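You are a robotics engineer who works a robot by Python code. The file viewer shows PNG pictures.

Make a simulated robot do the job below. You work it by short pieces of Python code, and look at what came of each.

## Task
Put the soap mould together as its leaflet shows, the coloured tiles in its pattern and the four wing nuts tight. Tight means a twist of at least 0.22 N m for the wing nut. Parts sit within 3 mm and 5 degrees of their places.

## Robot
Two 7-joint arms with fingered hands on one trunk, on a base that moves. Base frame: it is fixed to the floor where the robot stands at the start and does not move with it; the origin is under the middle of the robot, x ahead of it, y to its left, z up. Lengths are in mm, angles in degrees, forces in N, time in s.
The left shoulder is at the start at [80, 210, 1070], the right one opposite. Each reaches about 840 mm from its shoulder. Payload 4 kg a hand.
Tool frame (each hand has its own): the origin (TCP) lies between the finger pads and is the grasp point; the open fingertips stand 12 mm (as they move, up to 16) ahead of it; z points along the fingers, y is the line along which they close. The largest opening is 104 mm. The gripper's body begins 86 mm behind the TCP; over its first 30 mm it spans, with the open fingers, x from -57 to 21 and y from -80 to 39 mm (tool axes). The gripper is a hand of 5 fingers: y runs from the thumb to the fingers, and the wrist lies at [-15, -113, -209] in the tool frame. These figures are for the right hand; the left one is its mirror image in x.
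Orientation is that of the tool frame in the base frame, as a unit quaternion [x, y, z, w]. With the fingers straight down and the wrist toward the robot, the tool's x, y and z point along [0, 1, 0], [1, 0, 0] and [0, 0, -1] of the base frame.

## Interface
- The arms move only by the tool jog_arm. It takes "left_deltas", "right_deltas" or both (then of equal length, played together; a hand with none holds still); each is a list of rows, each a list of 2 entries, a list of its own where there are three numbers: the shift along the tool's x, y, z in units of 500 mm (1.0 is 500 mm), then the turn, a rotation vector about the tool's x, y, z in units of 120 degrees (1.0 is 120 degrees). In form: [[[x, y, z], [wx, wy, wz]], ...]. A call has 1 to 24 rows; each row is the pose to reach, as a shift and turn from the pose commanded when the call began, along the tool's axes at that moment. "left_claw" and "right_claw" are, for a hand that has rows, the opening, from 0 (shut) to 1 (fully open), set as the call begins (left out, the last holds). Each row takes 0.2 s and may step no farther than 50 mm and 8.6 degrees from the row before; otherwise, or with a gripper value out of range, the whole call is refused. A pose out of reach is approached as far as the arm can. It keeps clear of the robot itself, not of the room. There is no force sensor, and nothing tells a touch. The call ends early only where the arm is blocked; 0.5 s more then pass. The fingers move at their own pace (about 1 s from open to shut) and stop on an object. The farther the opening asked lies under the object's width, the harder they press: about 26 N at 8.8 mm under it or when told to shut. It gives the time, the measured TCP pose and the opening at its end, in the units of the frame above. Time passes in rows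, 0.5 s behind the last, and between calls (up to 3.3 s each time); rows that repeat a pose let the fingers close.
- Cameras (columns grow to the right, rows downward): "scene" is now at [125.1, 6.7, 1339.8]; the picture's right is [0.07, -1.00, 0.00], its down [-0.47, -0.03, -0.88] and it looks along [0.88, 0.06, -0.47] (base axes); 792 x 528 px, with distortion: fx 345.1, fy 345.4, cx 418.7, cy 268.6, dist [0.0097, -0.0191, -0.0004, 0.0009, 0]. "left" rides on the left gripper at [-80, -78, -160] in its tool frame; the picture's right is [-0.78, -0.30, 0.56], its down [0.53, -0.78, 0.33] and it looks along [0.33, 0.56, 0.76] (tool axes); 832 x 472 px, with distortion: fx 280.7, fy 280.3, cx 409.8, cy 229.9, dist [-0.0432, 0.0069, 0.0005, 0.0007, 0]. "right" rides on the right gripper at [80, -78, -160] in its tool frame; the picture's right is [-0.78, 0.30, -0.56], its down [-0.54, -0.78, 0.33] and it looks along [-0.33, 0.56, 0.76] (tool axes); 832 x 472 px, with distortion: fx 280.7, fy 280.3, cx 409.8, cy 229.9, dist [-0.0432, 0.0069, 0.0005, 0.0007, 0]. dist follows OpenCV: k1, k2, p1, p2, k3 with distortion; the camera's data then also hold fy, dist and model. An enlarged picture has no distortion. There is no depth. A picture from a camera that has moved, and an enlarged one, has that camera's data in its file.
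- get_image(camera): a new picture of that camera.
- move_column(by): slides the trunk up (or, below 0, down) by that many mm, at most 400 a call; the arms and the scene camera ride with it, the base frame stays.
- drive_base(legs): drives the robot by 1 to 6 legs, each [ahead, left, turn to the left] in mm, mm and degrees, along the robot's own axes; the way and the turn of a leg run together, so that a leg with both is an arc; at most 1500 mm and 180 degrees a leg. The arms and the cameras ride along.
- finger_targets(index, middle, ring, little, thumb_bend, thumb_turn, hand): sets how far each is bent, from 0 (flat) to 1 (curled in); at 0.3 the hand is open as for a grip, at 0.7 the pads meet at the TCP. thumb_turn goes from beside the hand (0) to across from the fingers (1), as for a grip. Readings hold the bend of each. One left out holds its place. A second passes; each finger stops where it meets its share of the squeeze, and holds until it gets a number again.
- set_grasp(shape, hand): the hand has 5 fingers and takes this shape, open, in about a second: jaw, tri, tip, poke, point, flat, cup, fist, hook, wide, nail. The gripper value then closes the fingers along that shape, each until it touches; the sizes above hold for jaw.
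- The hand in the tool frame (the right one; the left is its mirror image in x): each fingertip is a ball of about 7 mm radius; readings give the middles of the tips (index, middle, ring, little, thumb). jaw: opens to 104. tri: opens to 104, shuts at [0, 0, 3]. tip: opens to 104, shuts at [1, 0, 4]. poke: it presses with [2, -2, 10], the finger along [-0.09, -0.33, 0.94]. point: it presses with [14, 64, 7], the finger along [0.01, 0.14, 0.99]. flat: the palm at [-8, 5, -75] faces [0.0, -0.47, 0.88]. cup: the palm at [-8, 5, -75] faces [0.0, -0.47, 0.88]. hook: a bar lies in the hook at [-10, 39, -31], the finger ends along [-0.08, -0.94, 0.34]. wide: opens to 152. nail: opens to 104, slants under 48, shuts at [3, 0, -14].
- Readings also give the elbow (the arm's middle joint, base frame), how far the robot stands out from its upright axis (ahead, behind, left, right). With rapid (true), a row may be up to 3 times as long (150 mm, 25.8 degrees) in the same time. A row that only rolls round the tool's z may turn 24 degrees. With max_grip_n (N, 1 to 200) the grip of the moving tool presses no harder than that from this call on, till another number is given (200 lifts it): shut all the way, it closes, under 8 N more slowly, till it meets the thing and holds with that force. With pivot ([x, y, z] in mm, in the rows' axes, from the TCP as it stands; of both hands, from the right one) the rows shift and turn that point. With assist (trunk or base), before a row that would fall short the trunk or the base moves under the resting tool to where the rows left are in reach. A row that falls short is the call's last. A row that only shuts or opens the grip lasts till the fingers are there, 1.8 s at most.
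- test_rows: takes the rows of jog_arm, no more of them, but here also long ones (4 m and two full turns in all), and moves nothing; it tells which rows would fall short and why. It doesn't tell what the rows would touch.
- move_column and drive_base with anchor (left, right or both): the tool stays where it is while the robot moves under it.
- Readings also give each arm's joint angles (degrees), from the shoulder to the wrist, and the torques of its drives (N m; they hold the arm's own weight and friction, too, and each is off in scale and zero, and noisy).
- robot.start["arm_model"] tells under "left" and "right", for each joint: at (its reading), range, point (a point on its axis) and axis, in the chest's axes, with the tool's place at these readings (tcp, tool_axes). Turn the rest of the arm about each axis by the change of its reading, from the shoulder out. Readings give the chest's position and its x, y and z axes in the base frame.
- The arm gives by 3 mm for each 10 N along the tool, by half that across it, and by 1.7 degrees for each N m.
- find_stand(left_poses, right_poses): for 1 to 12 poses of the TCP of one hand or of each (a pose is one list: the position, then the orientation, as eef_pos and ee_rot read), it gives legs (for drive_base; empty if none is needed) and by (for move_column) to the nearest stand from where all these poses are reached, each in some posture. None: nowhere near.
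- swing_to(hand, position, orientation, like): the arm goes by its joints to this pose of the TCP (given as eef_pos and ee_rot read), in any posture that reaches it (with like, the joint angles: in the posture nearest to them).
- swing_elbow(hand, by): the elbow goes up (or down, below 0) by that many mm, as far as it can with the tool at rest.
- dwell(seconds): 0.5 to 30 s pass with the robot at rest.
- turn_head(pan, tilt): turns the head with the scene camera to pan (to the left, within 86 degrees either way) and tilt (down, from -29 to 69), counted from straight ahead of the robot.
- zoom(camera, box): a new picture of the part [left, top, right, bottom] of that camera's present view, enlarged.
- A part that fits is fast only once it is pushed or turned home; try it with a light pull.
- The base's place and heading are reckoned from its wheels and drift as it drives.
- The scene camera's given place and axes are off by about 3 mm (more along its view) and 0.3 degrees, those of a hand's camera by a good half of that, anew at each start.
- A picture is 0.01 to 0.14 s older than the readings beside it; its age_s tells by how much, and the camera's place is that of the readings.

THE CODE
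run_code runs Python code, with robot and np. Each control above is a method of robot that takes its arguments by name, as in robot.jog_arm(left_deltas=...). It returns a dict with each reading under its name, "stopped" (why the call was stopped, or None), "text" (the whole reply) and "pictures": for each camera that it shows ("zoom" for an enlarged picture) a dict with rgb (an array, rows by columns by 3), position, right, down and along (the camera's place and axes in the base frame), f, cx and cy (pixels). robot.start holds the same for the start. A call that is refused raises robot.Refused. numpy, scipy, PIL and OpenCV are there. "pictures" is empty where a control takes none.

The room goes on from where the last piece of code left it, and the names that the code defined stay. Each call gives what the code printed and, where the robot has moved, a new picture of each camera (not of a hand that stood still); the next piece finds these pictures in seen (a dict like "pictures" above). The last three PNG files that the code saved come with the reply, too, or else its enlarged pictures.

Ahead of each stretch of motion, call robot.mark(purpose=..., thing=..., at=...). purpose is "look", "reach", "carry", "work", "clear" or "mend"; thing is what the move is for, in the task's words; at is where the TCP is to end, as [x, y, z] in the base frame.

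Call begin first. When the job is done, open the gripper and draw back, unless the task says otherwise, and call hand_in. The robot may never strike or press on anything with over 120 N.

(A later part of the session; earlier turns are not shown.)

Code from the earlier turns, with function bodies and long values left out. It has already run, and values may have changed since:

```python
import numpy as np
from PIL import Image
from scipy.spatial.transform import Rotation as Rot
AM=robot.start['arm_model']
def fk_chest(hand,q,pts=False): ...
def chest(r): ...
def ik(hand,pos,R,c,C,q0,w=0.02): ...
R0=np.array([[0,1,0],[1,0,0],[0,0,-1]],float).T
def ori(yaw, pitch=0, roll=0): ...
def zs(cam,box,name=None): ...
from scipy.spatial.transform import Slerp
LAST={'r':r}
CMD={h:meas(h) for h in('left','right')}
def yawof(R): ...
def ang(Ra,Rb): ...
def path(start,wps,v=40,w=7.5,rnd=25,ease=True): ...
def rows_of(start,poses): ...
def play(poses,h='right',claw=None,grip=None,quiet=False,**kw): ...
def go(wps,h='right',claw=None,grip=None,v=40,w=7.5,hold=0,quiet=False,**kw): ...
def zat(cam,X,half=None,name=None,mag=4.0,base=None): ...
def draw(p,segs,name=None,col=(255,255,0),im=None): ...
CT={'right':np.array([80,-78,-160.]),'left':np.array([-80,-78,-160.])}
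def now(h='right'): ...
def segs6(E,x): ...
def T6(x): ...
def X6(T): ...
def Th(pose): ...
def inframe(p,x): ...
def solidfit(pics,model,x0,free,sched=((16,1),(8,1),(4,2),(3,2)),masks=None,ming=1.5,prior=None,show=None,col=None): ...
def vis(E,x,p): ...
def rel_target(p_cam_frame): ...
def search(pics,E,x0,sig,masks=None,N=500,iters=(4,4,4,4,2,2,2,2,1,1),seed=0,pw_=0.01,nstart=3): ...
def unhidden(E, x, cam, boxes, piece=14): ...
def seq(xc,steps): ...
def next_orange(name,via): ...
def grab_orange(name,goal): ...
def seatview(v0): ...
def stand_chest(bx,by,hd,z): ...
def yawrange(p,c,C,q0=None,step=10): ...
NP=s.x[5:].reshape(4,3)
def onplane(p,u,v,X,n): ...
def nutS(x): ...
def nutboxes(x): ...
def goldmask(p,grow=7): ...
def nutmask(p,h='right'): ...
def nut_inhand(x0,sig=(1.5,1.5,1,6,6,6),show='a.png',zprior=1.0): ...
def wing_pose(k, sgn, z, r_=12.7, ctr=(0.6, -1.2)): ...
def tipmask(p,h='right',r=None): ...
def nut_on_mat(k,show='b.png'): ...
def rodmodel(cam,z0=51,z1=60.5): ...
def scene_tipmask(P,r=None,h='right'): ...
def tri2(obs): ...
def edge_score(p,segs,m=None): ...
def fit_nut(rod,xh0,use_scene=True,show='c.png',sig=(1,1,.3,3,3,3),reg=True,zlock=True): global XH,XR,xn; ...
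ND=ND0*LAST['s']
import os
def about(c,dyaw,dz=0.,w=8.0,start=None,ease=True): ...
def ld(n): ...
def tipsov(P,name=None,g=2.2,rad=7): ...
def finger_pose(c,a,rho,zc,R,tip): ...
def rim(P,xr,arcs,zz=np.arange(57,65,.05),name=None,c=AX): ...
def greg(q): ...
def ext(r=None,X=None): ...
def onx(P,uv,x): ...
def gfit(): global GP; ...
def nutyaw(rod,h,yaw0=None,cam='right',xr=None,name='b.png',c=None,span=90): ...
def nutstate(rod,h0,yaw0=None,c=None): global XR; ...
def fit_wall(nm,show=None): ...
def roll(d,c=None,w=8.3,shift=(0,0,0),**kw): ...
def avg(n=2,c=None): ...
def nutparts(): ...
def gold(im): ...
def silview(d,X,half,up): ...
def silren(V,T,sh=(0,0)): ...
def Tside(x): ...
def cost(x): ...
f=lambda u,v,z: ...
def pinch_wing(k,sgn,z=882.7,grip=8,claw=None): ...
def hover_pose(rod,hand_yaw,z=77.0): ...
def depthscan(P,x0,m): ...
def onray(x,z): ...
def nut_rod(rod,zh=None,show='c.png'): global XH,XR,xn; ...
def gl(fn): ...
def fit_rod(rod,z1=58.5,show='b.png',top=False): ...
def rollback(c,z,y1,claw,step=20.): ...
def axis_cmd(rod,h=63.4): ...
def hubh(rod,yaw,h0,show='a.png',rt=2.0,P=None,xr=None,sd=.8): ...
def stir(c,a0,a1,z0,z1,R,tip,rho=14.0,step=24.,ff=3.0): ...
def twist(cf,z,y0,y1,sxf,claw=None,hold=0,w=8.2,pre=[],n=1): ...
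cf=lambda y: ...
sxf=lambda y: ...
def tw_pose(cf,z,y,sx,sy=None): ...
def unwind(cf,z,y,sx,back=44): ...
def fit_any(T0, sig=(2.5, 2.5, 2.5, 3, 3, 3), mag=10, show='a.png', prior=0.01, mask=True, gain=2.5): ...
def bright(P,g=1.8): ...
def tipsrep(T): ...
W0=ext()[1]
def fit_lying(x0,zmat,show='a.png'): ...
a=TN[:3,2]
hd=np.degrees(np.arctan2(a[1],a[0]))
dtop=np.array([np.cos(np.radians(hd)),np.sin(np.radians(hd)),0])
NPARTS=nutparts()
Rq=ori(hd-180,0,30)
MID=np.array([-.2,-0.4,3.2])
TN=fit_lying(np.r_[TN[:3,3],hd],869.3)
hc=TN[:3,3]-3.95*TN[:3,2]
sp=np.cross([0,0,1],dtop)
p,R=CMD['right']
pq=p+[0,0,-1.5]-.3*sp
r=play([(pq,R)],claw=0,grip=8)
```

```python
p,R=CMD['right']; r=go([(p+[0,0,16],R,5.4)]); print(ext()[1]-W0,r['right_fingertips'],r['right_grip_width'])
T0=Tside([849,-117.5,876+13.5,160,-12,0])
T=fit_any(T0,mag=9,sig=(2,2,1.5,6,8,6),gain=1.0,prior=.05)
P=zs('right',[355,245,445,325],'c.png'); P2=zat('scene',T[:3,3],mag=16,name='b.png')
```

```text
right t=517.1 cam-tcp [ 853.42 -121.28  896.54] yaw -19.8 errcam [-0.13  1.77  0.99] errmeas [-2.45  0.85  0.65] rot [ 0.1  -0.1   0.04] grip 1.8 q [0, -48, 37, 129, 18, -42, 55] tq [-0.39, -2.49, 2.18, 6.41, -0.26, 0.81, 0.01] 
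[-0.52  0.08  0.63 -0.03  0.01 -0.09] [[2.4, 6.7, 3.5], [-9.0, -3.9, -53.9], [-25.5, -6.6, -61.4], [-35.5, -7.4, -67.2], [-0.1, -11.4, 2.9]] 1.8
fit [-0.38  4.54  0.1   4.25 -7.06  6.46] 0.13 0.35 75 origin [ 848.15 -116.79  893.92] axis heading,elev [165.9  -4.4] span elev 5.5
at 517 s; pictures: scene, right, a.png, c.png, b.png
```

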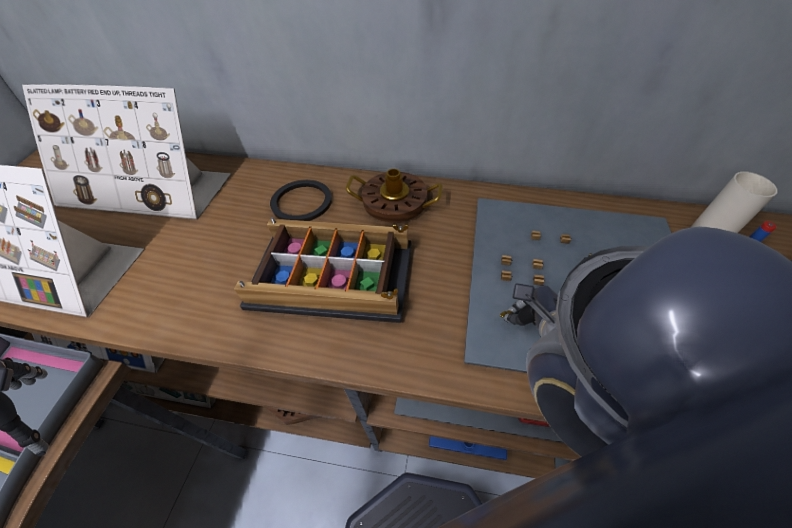

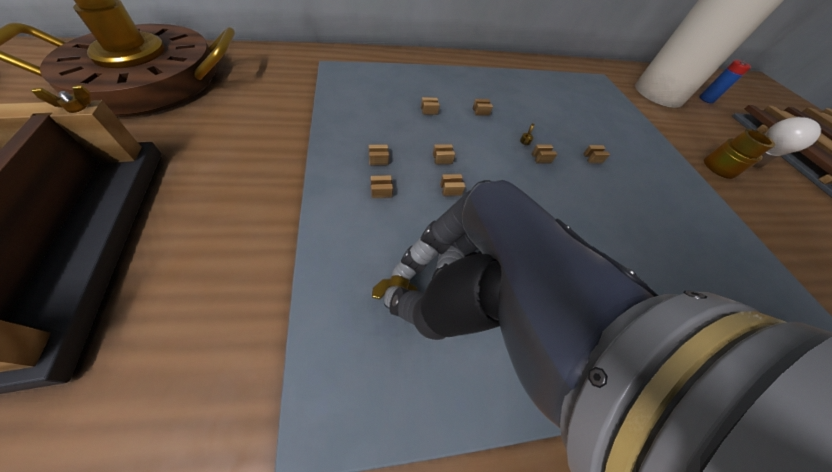

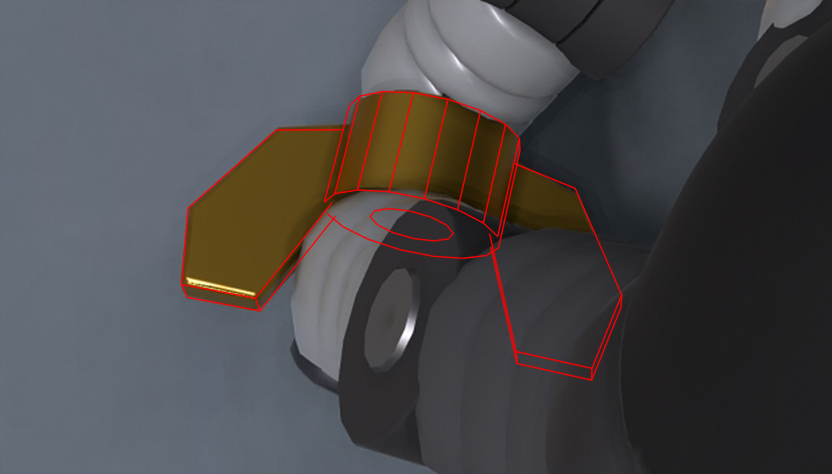

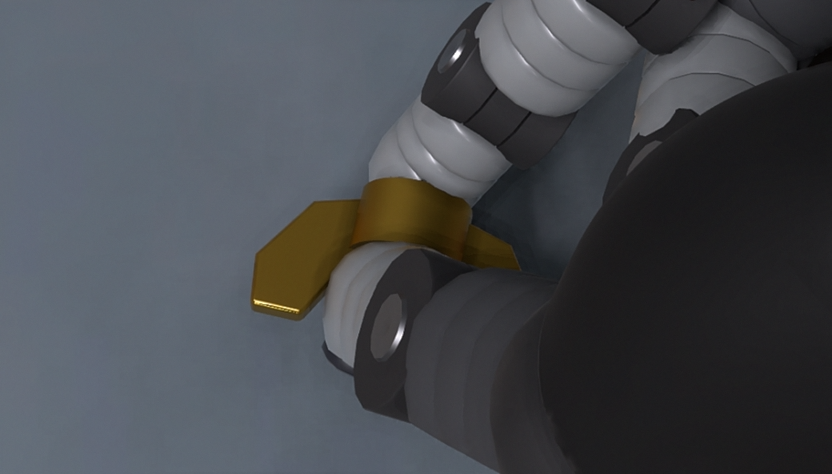

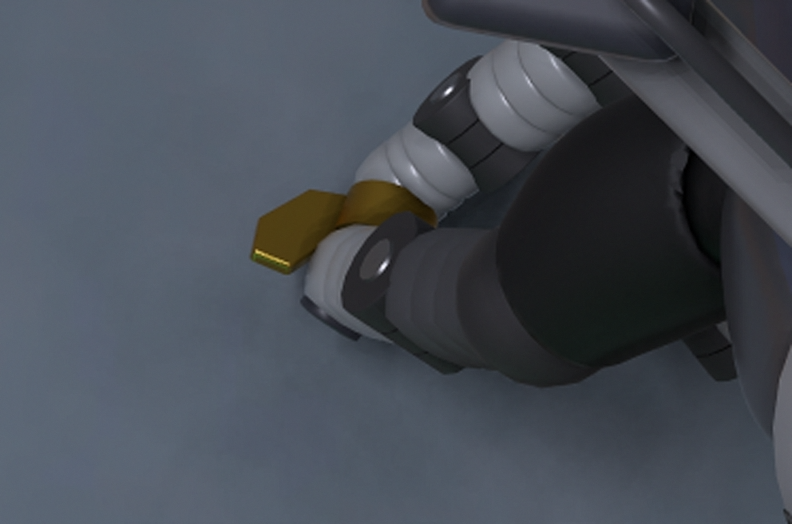

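```python
XT=np.linalg.inv(Th(now()))@T
Rt_=R0.T@XT[:3,:3]; print('in tool frame: origin',(R0.T@XT[:3,3]).round(1),'span',Rt_[:,0].round(2),'axis',Rt_[:,2].round(2))
sg_=np.sign(Rt_[0,0])
def stand_pose(Ha,e,psi,xy,zmat):
    a=np.array([np.cos(np.radians(Ha))*np.cos(np.radians(e)),np.sin(np.radians(Ha))*np.cos(np.radians(e)),np.sin(np.radians(e))]); dn=np.array([0,0,-1.])+a*a[2]; dn/=np.linalg.norm(dn)
    dn=Rot.from_rotvec(a*np.radians(psi)).apply(dn); Tn=np.eye(4); Tn[:3,0]=sg_*dn; Tn[:3,2]=a; Tn[:3,1]=np.cross(a,Tn[:3,0]); Tn[:2,3]=xy
    Tn[2,3]=zmat-min((Q@Tn[:3,:3].T)[:,2].min() for Q in NPARTS); Th_=Tn@np.linalg.inv(XT); return Th_[:3,3],Th_[:3,:3]@R0
HP={'index ball':([2.4,6.7,3.5],7.5),'index DIP':([2,13,-8.5],10.5),'index PIP':([3,28,-24],11.5),'index MCP':([12,32,-60],14),'thenar':([10,-25,-80],16),'camera':([80,-78,-160],25),'wrist':([-15,-113,-209],50)}
for e,psi in((20,0),(16,0),(16,5),(16,-5),(12,0)):
    p,R=stand_pose(240,e,psi,[860,-125],869); print(e,psi,'lean',np.degrees(np.arcsin(-R[2,0])).round(1),'pitch',np.degrees(np.arcsin(R[2,1])).round(1),{k:round((p+R@np.array(v))[2]-rr_-869,1) for k,(v,rr_) in HP.items()},(p+R@CT['right']).round())
```

```text
in tool frame: origin [ 0.8 -6.5  3.5] span [-0.81  0.09 -0.58] axis [-0.12 -0.99  0.02]
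20 0 lean 53.4 pitch -14.7 {'index ball': np.float64(2.7), 'index DIP': np.float64(4.9), 'index PIP': np.float64(7.6), 'index MCP': np.float64(16.3), 'thenar': np.float64(41.1), 'camera': np.float64(32.5), 'wrist': np.float64(119.1)} [677. -73. 926.]
16 0 lean 54.3 pitch -10.7 {'index ball': np.float64(4.1), 'index DIP': np.float64(6.9), 'index PIP': np.float64(10.9), 'index MCP': np.float64(20.2), 'thenar': np.float64(41.5), 'camera': np.float64(29.6), 'wrist': np.float64(115.4)} [675. -76. 924.]
16 5 lean 59.0 pitch -10.3 {'index ball': np.float64(4.2), 'index DIP': np.float64(6.2), 'index PIP': np.float64(9.1), 'index MCP': np.float64(15.6), 'thenar': np.float64(35.1), 'camera': np.float64(14.2), 'wrist': np.float64(100.5)} [672. -79. 908.]
16 -5 lean 49.6 pitch -11.1 {'index ball': np.float64(4.1), 'index DIP': np.float64(7.7), 'index PIP': np.float64(12.6), 'index MCP': np.float64(24.8), 'thenar': np.float64(47.7), 'camera': np.float64(45.1), 'wrist': np.float64(129.5)} [680. -73. 939.]
12 0 lean 54.8 pitch -6.7 {'index ball': np.float64(5.4), 'index DIP': np.float64(8.8), 'index PIP': np.float64(14.0), 'index MCP': np.float64(24.0), 'thenar': np.float64(41.5), 'camera': np.float64(26.5), 'wrist': np.float64(110.9)} [674. -78. 921.]
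at 517 s; pictures: none, as the robot has not moved
```

```python
ps_,Rs_=stand_pose(240,20,0,[860,-125],869+4); p,R=CMD['right']; sl_=Slerp([0,1],Rot.from_matrix([R,Rs_]))
wps=[(np.r_[(p[:2]+ps_[:2])/2,ps_[2]+22],sl_(.35).as_matrix()),(ps_+[0,0,12],sl_(.92).as_matrix()),(ps_,Rs_,5)]
ps=path(CMD['right'],wps,40,8.0); print(len(ps),robot.test_rows(right_deltas=rows_of(CMD['right'],ps))['text'])
robot.mark(purpose='mend',thing='fallen wing nut',at=(ps_-[0,0,4]).round(1).tolist())
r=play(ps); print(r['right_fingertips'],r['right_elbow']); W0=ext()[1]
T=fit_any(Th(now())@XT,mag=9,sig=(1,1,1,5,5,5),gain=2.0,prior=.05); print([(Q@T[:3,:3].T+T[:3,3])[:,2].min().round(1) for Q in NPARTS],'wing plane tilt',np.degrees(np.arcsin(T[2,1])).round(1))
Image.fromarray(bright(zs('right',[340,235,460,335]),2.5)['rgb']).save('b.png')
```

```text
17 every row is in reach
right fingertips at the last pose, as now bent (base frame): [[865.0, -112.0, 883.0], [831.0, -88.0, 926.0], [835.0, -88.0, 943.0], [837.0, -87.0, 956.0], [856.0, -126.0, 890.0]]
right t=521.0 cam-tcp [ 859.87 -114.68  888.89] yaw 55.0 errcam [-2.09  3.24  0.21] errmeas [ 0.33  3.22 -0.58] rot [ 0.13  0.13 -0.03] grip 3.6 q [-48, -47, 28, 126, -35, -73, 6] tq [0.1, -4.08, 2.35, 6.14, -1.0, 0.1, 0.1] 
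[[1.2, 7.3, 3.8], [-9.0, -3.9, -53.9], [-24.7, -6.1, -62.5], [-35.5, -7.4, -67.2], [2.1, -10.8, 2.7]] [606.9, -374.8, 1064.3]
fit [-1.03 -2.57 -0.92 -4.93 -8.74 -3.9 ] 0.14 0.47 73 origin [ 860.38 -122.6   886.71] axis heading,elev [-129.4   16.6] span elev 73.2
[np.float64(878.0), np.float64(890.0), np.float64(871.4)] wing plane tilt 2.3
at 521 s; pictures: scene, right, a.png, b.png
```

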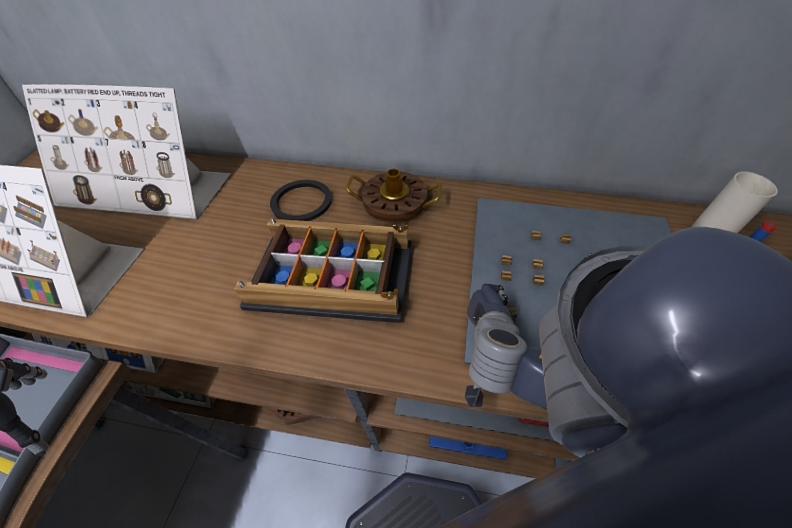

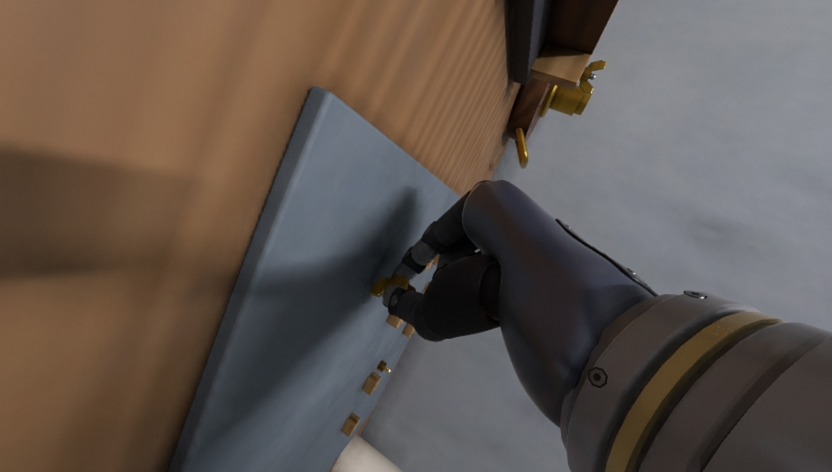

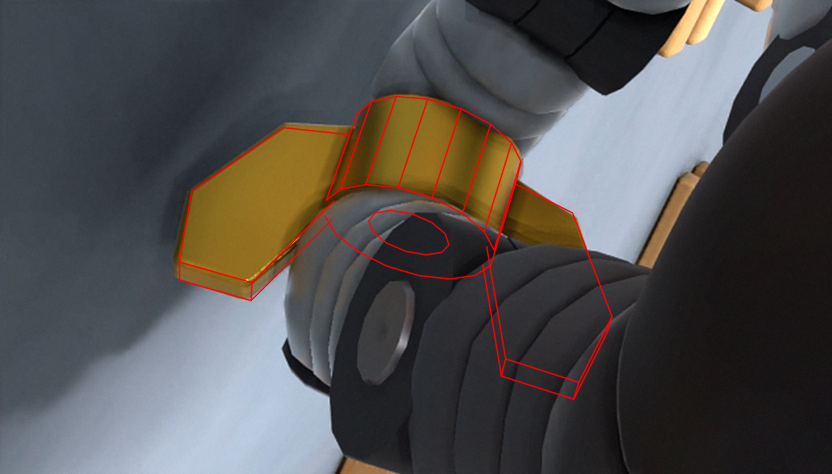

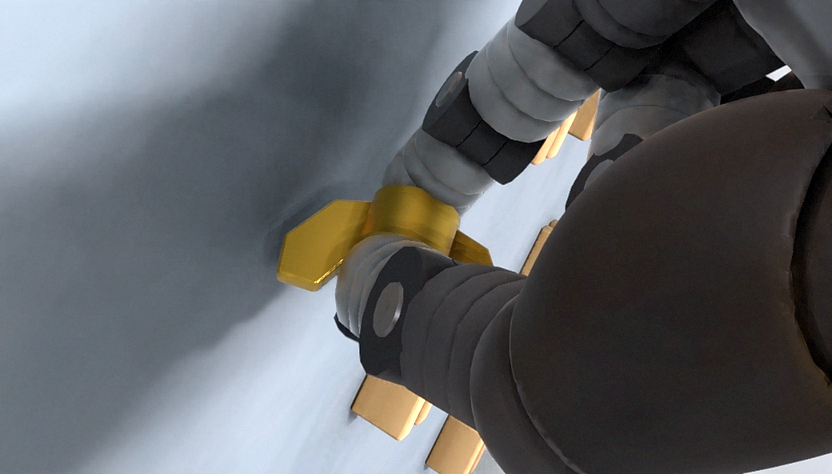

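```python
XT=np.linalg.inv(Th(now()))@T; sg_=np.sign((R0.T@XT[:3,:3])[0,0])
pn,Rn=stand_pose(-129.4,22,0,T[:2,3],869.2); pc_,Rc_=now(); tgt=(CMD['right'][0]+pn-pc_,Rn@Rc_.T@CMD['right'][1]); print(tgt[0]-CMD['right'][0],ang(tgt[1],CMD['right'][1]))
r=go([(tgt[0]+[0,0,1.5],tgt[1],3),(tgt[0],tgt[1],1.6)]); print(ext()[1]-W0,r['right_fingertips'],r['right_bend'])
T=fit_any(Th(now())@XT,mag=9,sig=(1,1,1,4,4,4),gain=2.0,prior=.05); print([(Q@T[:3,:3].T+T[:3,3])[:,2].min().round(1) for Q in NPARTS],'wing plane tilt',np.degrees(np.arcsin(T[2,1])).round(1))
Image.fromarray(bright(zs('right',[340,235,460,335]),2.5)['rgb']).save('b.png')
```

```text
[-0.06  0.17 -3.77] 5.887759531530447
right t=521.6 cam-tcp [ 860.51 -114.59  886.33] yaw 55.4 errcam [-1.4   3.16  1.42] errmeas [-1.2   1.85 -0.01] rot [0.02 0.27 0.08] grip 3.5 q [-50, -44, 29, 124, -33, -77, -1] tq [-0.52, -3.36, 2.3, 5.83, -1.04, -0.06, 0.03] 
[-0.06 -0.38 -0.13 -0.03 -0.01  0.05] [[1.0, 5.7, 3.5], [-9.0, -3.9, -53.9], [-24.7, -6.1, -62.5], [-35.5, -7.4, -67.2], [2.1, -10.8, 2.7]] [0.7, 0.98, 0.99, 1.0, 0.67, 1.0]
fit [-0.01  1.3   0.86 -1.72  1.92  0.9 ] 0.11 0.33 65 origin [ 859.58 -122.49  885.24] axis heading,elev [-127.1   23. ] span elev 66.9
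[np.float64(875.9), np.float64(887.7), np.float64(870.8)] wing plane tilt 2.4
at 522 s; pictures: scene, right, a.png, b.png
```

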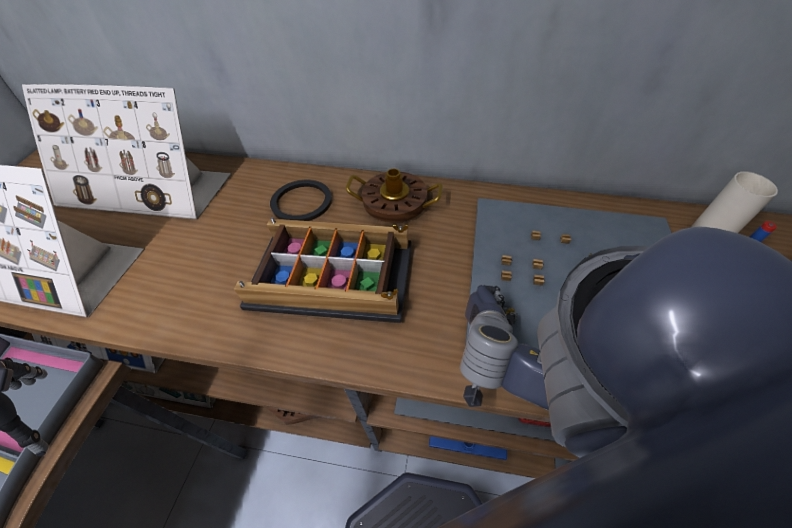

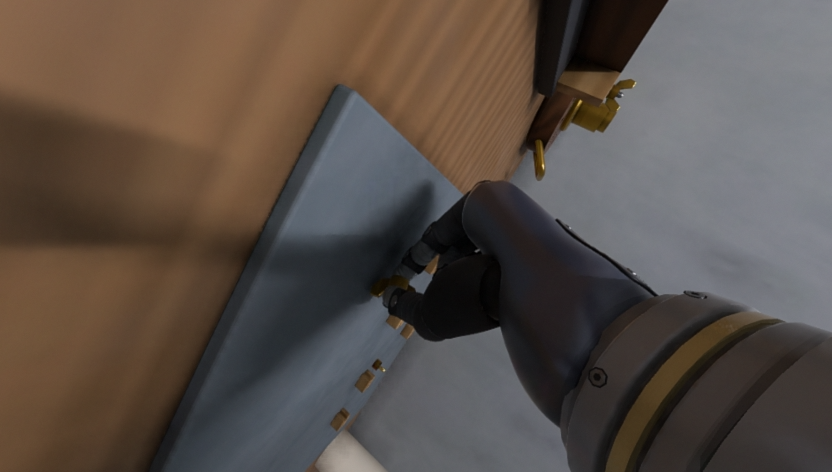

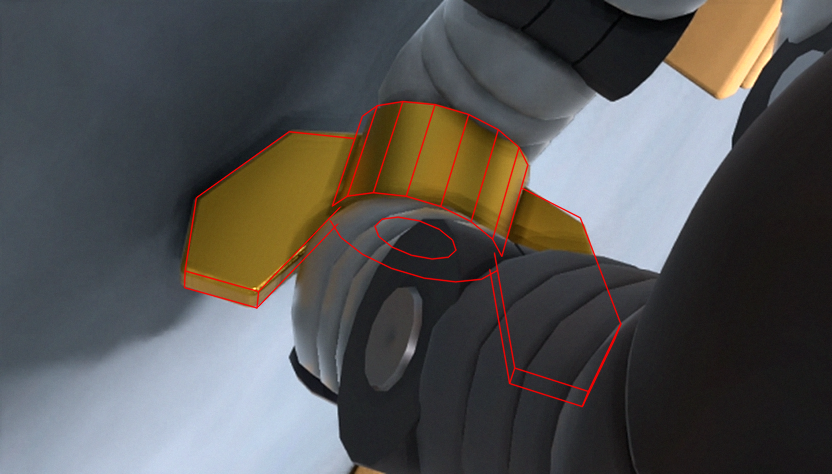

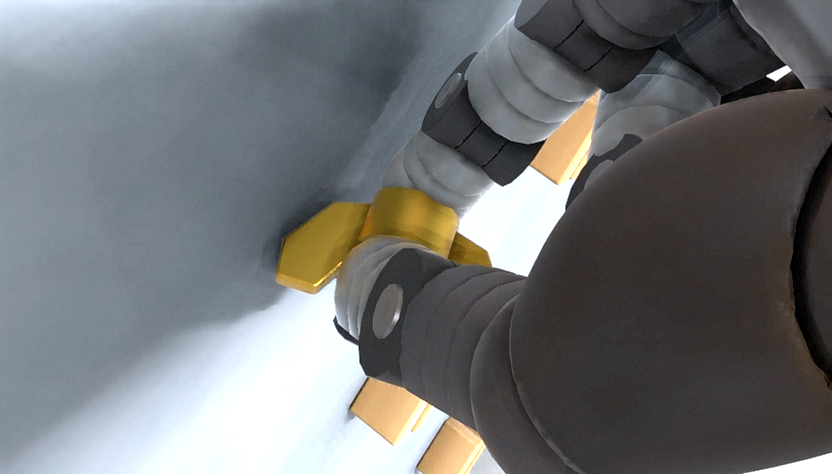

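```python
p,R=CMD['right']; r=play([(p+[0,0,-.7],R)],quiet=True)
r=robot.finger_targets(hand='right',thumb_bend=0.33,index=0.69); LAST['r']=r; print(r['time'],r['right_fingertips'],r['right_bend'])
Image.fromarray(bright(zs('right',[340,235,460,335]),2.5)['rgb']).save('b.png')
```

```text
523.3 [[2.6, 9.2, 4.3], [-9.0, -3.9, -53.9], [-24.7, -6.1, -62.5], [-35.5, -7.4, -67.2], [-5.0, -46.9, 4.2]] [0.68, 0.98, 0.99, 1.0, 0.35, 1.0]
at 523 s; pictures: scene, right, b.png
```

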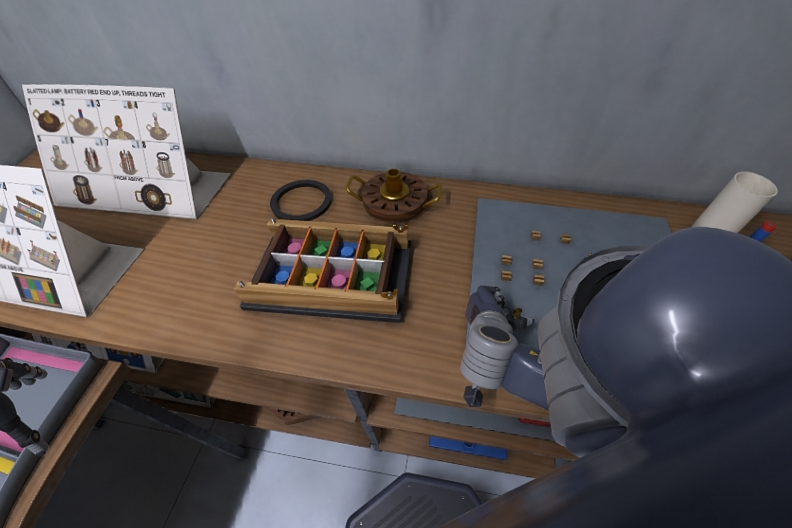

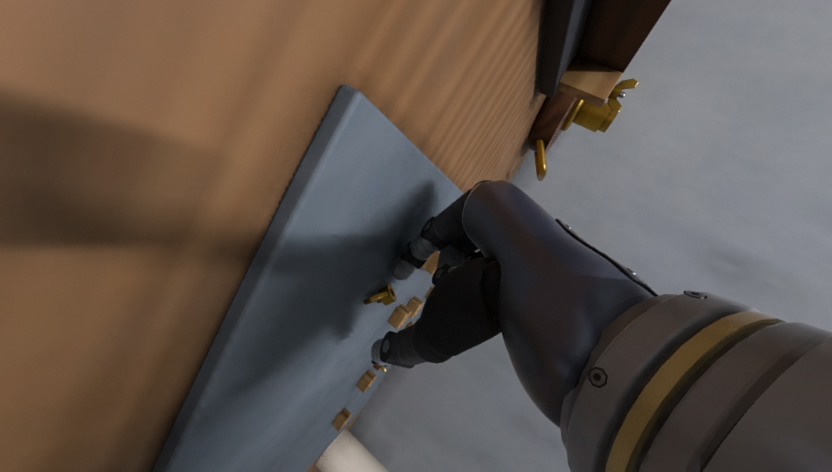

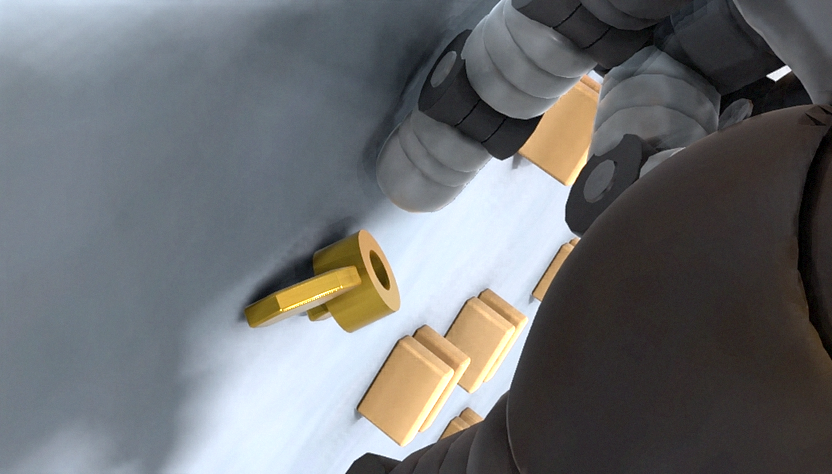

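```python
res_=[]
for hd_ in(235,250,220,265):
    T0=Tside([856,-130,875.5,hd_,-29,0]); T=fit_any(T0,mag=9,sig=(4,4,4,5,5,10),show=f'tmp{len(res_)}.png',mask=False,gain=2.0); res_.append(T)
    print([(Q@T[:3,:3].T+T[:3,3])[:,2].min().round(1) for Q in NPARTS])
ims=[np.array(Image.open(f'tmp{h}.png'))[:,150:650] for h in range(4)]
Image.fromarray(np.vstack([np.hstack(ims[:2]),np.hstack(ims[2:])])).save('a.png')
for h in range(4): os.remove(f'tmp{h}.png')
P2=zat('scene',[856,-130,875],mag=14,name='b.png')
```

```text
fit [-3.22  4.99  0.23 -7.19 -4.8  -2.52] 0.14 0.52 110 origin [ 851.86 -130.3   879.75] axis heading,elev [-127.1  -23.9] span elev -7.5
[np.float64(873.6), np.float64(872.9), np.float64(876.3)]
fit [14.65  0.98  0.85 -6.25  0.61 10.73] 0.32 0.25 147 origin [ 869.35 -136.16  875.94] axis heading,elev [-97.7 -30.2] span elev -0.2
[np.float64(870.1), np.float64(870.3), np.float64(870.4)]
fit [ 8.78 -5.25 -2.27 -6.08  2.65 23.03] 0.11 0.59 79 origin [ 865.11 -133.81  872.01] axis heading,elev [-113.3  -31.5] span elev 6.0
[np.float64(866.3), np.float64(867.4), np.float64(864.7)]
fit [14.07  2.77  4.2   1.1   1.16 -2.31] 0.36 0.25 149 origin [ 869.58 -136.22  875.88] axis heading,elev [-97.7 -30.2] span elev -0.2
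[np.float64(870.0), np.float64(870.3), np.float64(870.3)]
at 523 s; pictures: a.png, b.png
```

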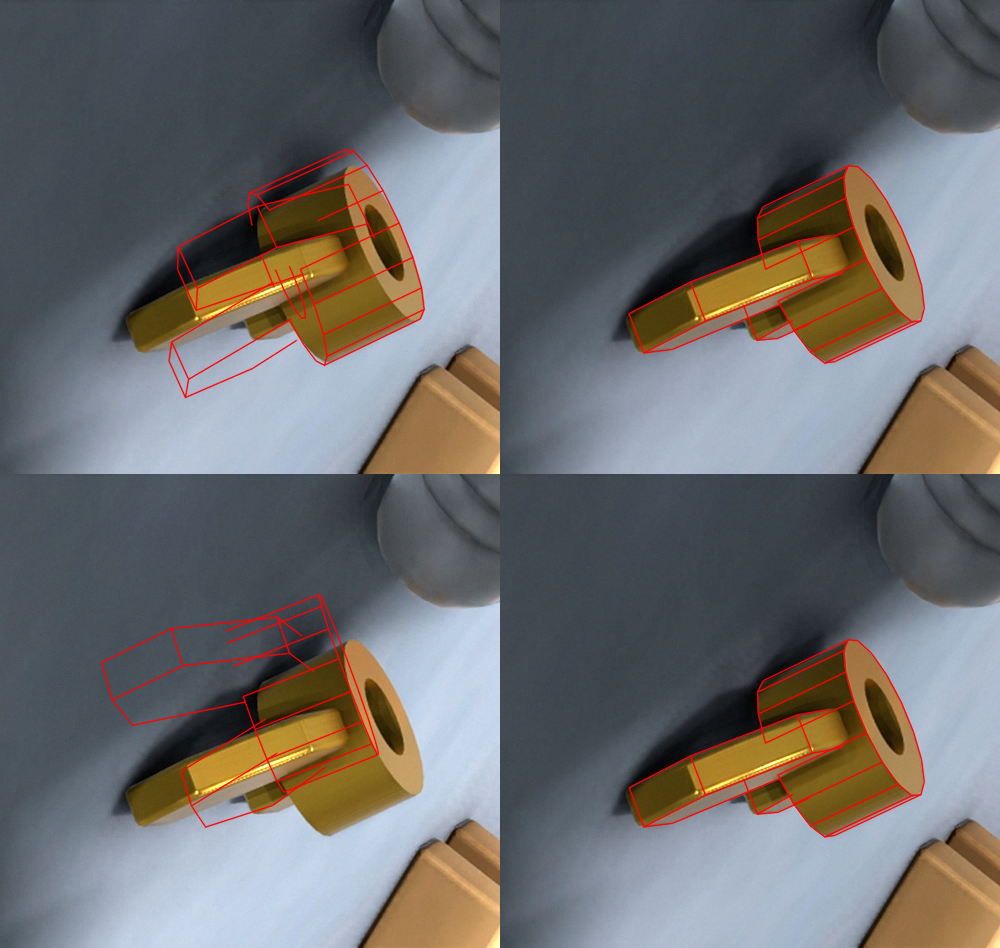

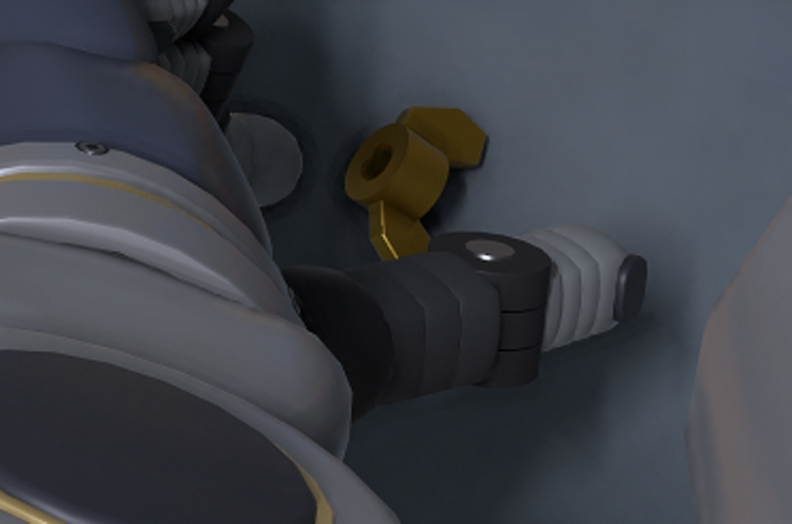

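```python
TN=res_[3]; c,C=chest(LAST['r']); qL0=np.array(LAST['r']['left_joint angles']); qR0=np.array(LAST['r']['right_joint angles'])
print(CT,CMD['left'][0],yawof(CMD['left'][1]))
def margin(h,q): lo,hi=np.array(AM[h]['range']).T; return np.minimum(q-lo,hi-q).min()
def caps(h,q,p,R):
    _,_,Pj,_=fk_chest(h,q,True); Pj=Pj@C.T+c; s=1 if h=='right' else -1; t=lambda v:p+R@(np.array(v)*[s,1,1])
    return [(Pj[1],Pj[3],60),(Pj[3],Pj[5],52),(Pj[5],t([-15,-45,-115]),45),(t([80,-78,-160]),t([0,-80,-170]),22)]
def segd(a,b,c_,d):
    A=a+np.linspace(0,1,12)[:,None]*(b-a); B=c_+np.linspace(0,1,12)[:,None]*(d-c_); return np.linalg.norm(A[:,None]-B[None],axis=2).min()
def meet(pn,Rr,lean):
    w=Rr@np.array([np.sign(lean)*np.cos(np.radians(lean)),0,abs(np.sin(np.radians(lean)))]); zl=Rr[:,1]; Rl=np.c_[w,np.cross(zl,w),zl]
    pr=pn-Rr@np.array([.8,-6.5,3.5]); pl=pn+13.3*w-6.0*zl; return pr,pl,Rl
out=[]
for lean in(30,-30):
  for yaw in(-60,-30,0,30,60,90,120):
    for pitch in(-45,-65):
      for rl in(-30,0,30):
        Rr=ori(yaw,pitch,rl)
        for pn in([820,-70,925],[860,-60,925]):
            pr,pl,Rl=meet(np.array(pn,float),Rr,lean)
            qr,er=ik('right',pr,Rr,c,C,np.array([-30,-40,50,115,30,-70,0.]),w=.05)
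            if er>1: continue
            ql,el=ik('left',pl,Rl,c,C,np.array([20,50,-50,70,30,-70,0.]),w=.05)
            if el>1: continue
            d=min(segd(a[0],a[1],b[0],b[1])-a[2]-b[2] for a in caps('right',qr,pr,Rr) for b in caps('left',ql,pl,Rl)); low=min(min(a[0][2],a[1][2])-a[2] for a in caps('right',qr,pr,Rr)+caps('left',ql,pl,Rl))
            out.append((min(margin('right',qr),margin('left',ql)),lean,yaw,pitch,rl,pn[0],round(d),round(low),qr.round(),ql.round(),round(ang(Rr,ori(82,0,lean))),round(ang(Rl,CMD['left'][1]))))
out.sort(key=lambda o:-o[0])
for o in out[:22]: print(round(o[0]),*o[1:])
```

```text
{'right': array([  80.,  -78., -160.]), 'left': array([ -80.,  -78., -160.])} [ 470.5  517.1 1003. ] 49.29016441083086
20 30 0 -45 30 820 101 934 [-58. -43.  90. 110.  67. -95.  54.] [-29.  32. -77.  78. -51. -52.  88.] 92 66
18 30 -60 -45 30 860 101 905 [ -7. -14.  54. 127.  25. -97.  92.] [-42.  46. -13.  35.  96. -59. -97.] 145 115
18 -30 -60 -45 30 860 39 905 [ -7. -14.  54. 127.  25. -97.  92.] [-43.  43. -42.  69.   8. -67. 108.] 171 46
17 30 -60 -65 0 860 101 965 [-67. -49.  94.  98.  78. -98.  94.] [-30.  47. -50.  60.  59. -38. -16.] 133 83
17 -30 -60 -65 0 860 39 965 [-67. -49.  94.  98.  78. -98.  94.] [-61.  68. -43.  33.  20. -92. 127.] 165 47
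17 30 -60 -65 30 820 101 920 [ -0. -22.  60. 122.  52. -98.  90.] [-32.  46. -40.  56.  78. -53. -61.] 148 111
17 -30 -60 -65 30 820 39 920 [ -0. -22.  60. 122.  52. -98.  90.] [-51.  50. -47.  66.   6. -89. 108.] 178 27
16 30 -30 -65 30 820 101 953 [-46. -37.  89. 107.  71. -99.  77.] [-24.  39. -60.  78.  28. -36.   6.] 124 83
15 -30 -30 -65 30 820 31 953 [-46. -37.  89. 107.  71. -99.  77.] [ -63.   58.  -44.   50.    5. -100.  138.] 159 48
14 30 0 -65 30 820 89 951 [-70. -52.  91.  93.  85. -99.  59.] [-36.  38. -62.  80. -17. -59.  59.] 101 55
14 30 -60 -45 30 820 101 929 [  3. -25.  44. 133.  29. -92.  95.] [-36.  37. -24.  51.  98. -55. -90.] 145 115
14 -30 -60 -45 30 820 39 929 [  3. -25.  44. 133.  29. -92.  95.] [-41.  37. -45.  78.   5. -72. 111.] 171 46
12 30 30 -45 30 820 75 934 [-75. -54.  92.  99.  79. -96.  34.] [-59.  48. -75.  56. -34. -93. 103.] 68 49
11 30 -60 -65 0 820 101 963 [ -57.  -42.   92.  106.   72. -104.   92.] [-24.  42. -56.  71.  51. -39.  -6.] 133 83
11 -30 -60 -65 0 820 39 965 [ -57.  -42.   92.  106.   72. -104.   92.] [ -59.   60.  -41.   48.   16. -100.  130.] 165 47
11 30 -30 -65 0 820 100 939 [ -76.  -54.   92.   94.   81. -104.   72.] [-32.  34. -55.  81.  -6. -50.  54.] 110 55
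11 -30 -30 -65 0 820 39 965 [ -76.  -54.   92.   94.   81. -104.   72.] [ -67.   68.  -40.   30.   20. -102.  159.] 140 74
10 30 0 -65 30 860 101 955 [-79. -56.  94.  84.  88. -97.  58.] [-39.  42. -58.  71. -14. -54.  58.] 101 55
8 30 0 -45 0 820 76 928 [ -84.  -54.   93.  106.   63. -107.   57.] [-44.  38. -74.  70. -43. -77. 115.] 85 49
8 30 30 -45 30 860 81 934 [-83. -58.  95.  90.  82. -93.  32.] [-60.  52. -75.  47. -31. -86. 105.] 68 49
8 -30 0 -65 30 820 14 955 [-70. -52.  91.  93.  85. -99.  59.] [-76.  73. -49.  14.  19. -99. 164.] 136 74
8 30 30 -65 30 820 31 955 [ -89.  -58.   92.   83.   87. -105.   39.] [-55.  50. -64.  63. -18. -90.  89.] 81 32
at 523 s; pictures: none, as the robot has not moved
```

```python
import inspect, time
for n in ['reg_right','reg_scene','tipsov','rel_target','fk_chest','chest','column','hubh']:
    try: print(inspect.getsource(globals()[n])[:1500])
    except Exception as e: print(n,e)
for cam,nm in (('scene','a.png'),('right','b.png'),('left','c.png')):
    p=robot.get_image(camera=cam)['pictures'][cam]; Image.fromarray(p['rgb']).resize((p['rgb'].shape[1]*3//2,p['rgb'].shape[0]*3//2)).save(nm)
print(TN, NP)
```

```text
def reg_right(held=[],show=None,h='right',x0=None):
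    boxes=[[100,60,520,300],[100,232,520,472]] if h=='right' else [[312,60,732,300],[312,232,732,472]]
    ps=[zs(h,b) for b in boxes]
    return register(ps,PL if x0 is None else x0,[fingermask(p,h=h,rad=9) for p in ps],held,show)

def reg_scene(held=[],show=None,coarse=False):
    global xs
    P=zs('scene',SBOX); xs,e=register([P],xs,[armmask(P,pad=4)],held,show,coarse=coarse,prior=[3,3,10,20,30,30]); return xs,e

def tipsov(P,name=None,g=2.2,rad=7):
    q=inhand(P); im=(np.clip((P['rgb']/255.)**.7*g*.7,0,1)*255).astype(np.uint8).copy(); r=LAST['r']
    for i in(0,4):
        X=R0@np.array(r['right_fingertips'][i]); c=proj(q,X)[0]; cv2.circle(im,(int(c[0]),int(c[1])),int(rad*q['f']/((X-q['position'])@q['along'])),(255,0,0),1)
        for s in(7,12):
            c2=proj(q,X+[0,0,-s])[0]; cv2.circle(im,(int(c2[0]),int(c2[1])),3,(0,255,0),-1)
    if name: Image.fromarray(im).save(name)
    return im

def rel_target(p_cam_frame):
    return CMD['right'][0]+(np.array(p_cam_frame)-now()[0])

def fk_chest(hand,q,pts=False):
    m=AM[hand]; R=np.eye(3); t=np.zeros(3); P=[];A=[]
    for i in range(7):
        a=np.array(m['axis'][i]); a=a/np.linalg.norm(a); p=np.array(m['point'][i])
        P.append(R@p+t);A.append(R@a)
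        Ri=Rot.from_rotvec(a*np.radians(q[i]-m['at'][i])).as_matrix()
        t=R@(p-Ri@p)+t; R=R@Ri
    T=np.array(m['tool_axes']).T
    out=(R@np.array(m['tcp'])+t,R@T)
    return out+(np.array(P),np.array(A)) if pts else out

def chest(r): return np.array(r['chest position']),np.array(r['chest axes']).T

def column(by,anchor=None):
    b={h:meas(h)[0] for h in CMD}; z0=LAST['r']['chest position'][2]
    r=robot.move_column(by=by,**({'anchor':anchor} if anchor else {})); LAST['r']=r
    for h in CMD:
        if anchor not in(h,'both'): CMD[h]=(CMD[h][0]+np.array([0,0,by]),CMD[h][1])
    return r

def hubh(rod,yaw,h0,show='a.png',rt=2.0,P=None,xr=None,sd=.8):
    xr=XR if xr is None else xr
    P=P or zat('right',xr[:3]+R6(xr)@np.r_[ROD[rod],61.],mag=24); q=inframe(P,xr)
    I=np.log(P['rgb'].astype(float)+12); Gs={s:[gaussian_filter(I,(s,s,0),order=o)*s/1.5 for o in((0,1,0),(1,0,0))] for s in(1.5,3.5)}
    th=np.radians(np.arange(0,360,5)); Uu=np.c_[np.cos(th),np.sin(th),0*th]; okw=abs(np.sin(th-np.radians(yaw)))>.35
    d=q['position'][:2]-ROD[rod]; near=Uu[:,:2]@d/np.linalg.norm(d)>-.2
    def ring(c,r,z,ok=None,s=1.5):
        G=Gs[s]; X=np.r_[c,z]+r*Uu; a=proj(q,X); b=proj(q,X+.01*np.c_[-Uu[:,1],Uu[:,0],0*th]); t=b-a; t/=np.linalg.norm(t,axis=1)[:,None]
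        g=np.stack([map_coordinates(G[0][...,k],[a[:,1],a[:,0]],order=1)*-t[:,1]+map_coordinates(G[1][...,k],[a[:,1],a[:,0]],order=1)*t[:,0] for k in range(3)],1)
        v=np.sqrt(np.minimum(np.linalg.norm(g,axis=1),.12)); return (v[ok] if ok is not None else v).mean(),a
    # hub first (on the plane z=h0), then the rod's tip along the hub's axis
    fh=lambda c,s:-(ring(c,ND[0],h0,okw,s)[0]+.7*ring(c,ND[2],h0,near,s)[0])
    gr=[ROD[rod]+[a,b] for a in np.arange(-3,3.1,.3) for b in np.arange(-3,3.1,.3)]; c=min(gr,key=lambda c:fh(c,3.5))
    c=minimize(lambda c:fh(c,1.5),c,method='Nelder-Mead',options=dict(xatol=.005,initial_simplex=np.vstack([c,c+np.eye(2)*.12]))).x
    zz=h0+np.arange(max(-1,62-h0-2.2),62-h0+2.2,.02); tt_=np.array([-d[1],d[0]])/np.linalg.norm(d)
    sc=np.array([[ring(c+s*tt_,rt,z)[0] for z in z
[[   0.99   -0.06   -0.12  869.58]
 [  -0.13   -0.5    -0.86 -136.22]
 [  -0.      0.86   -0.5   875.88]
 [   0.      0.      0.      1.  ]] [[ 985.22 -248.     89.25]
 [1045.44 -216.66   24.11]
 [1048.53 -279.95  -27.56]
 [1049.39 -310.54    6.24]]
at 523 s; pictures: a.png, b.png, c.png
```

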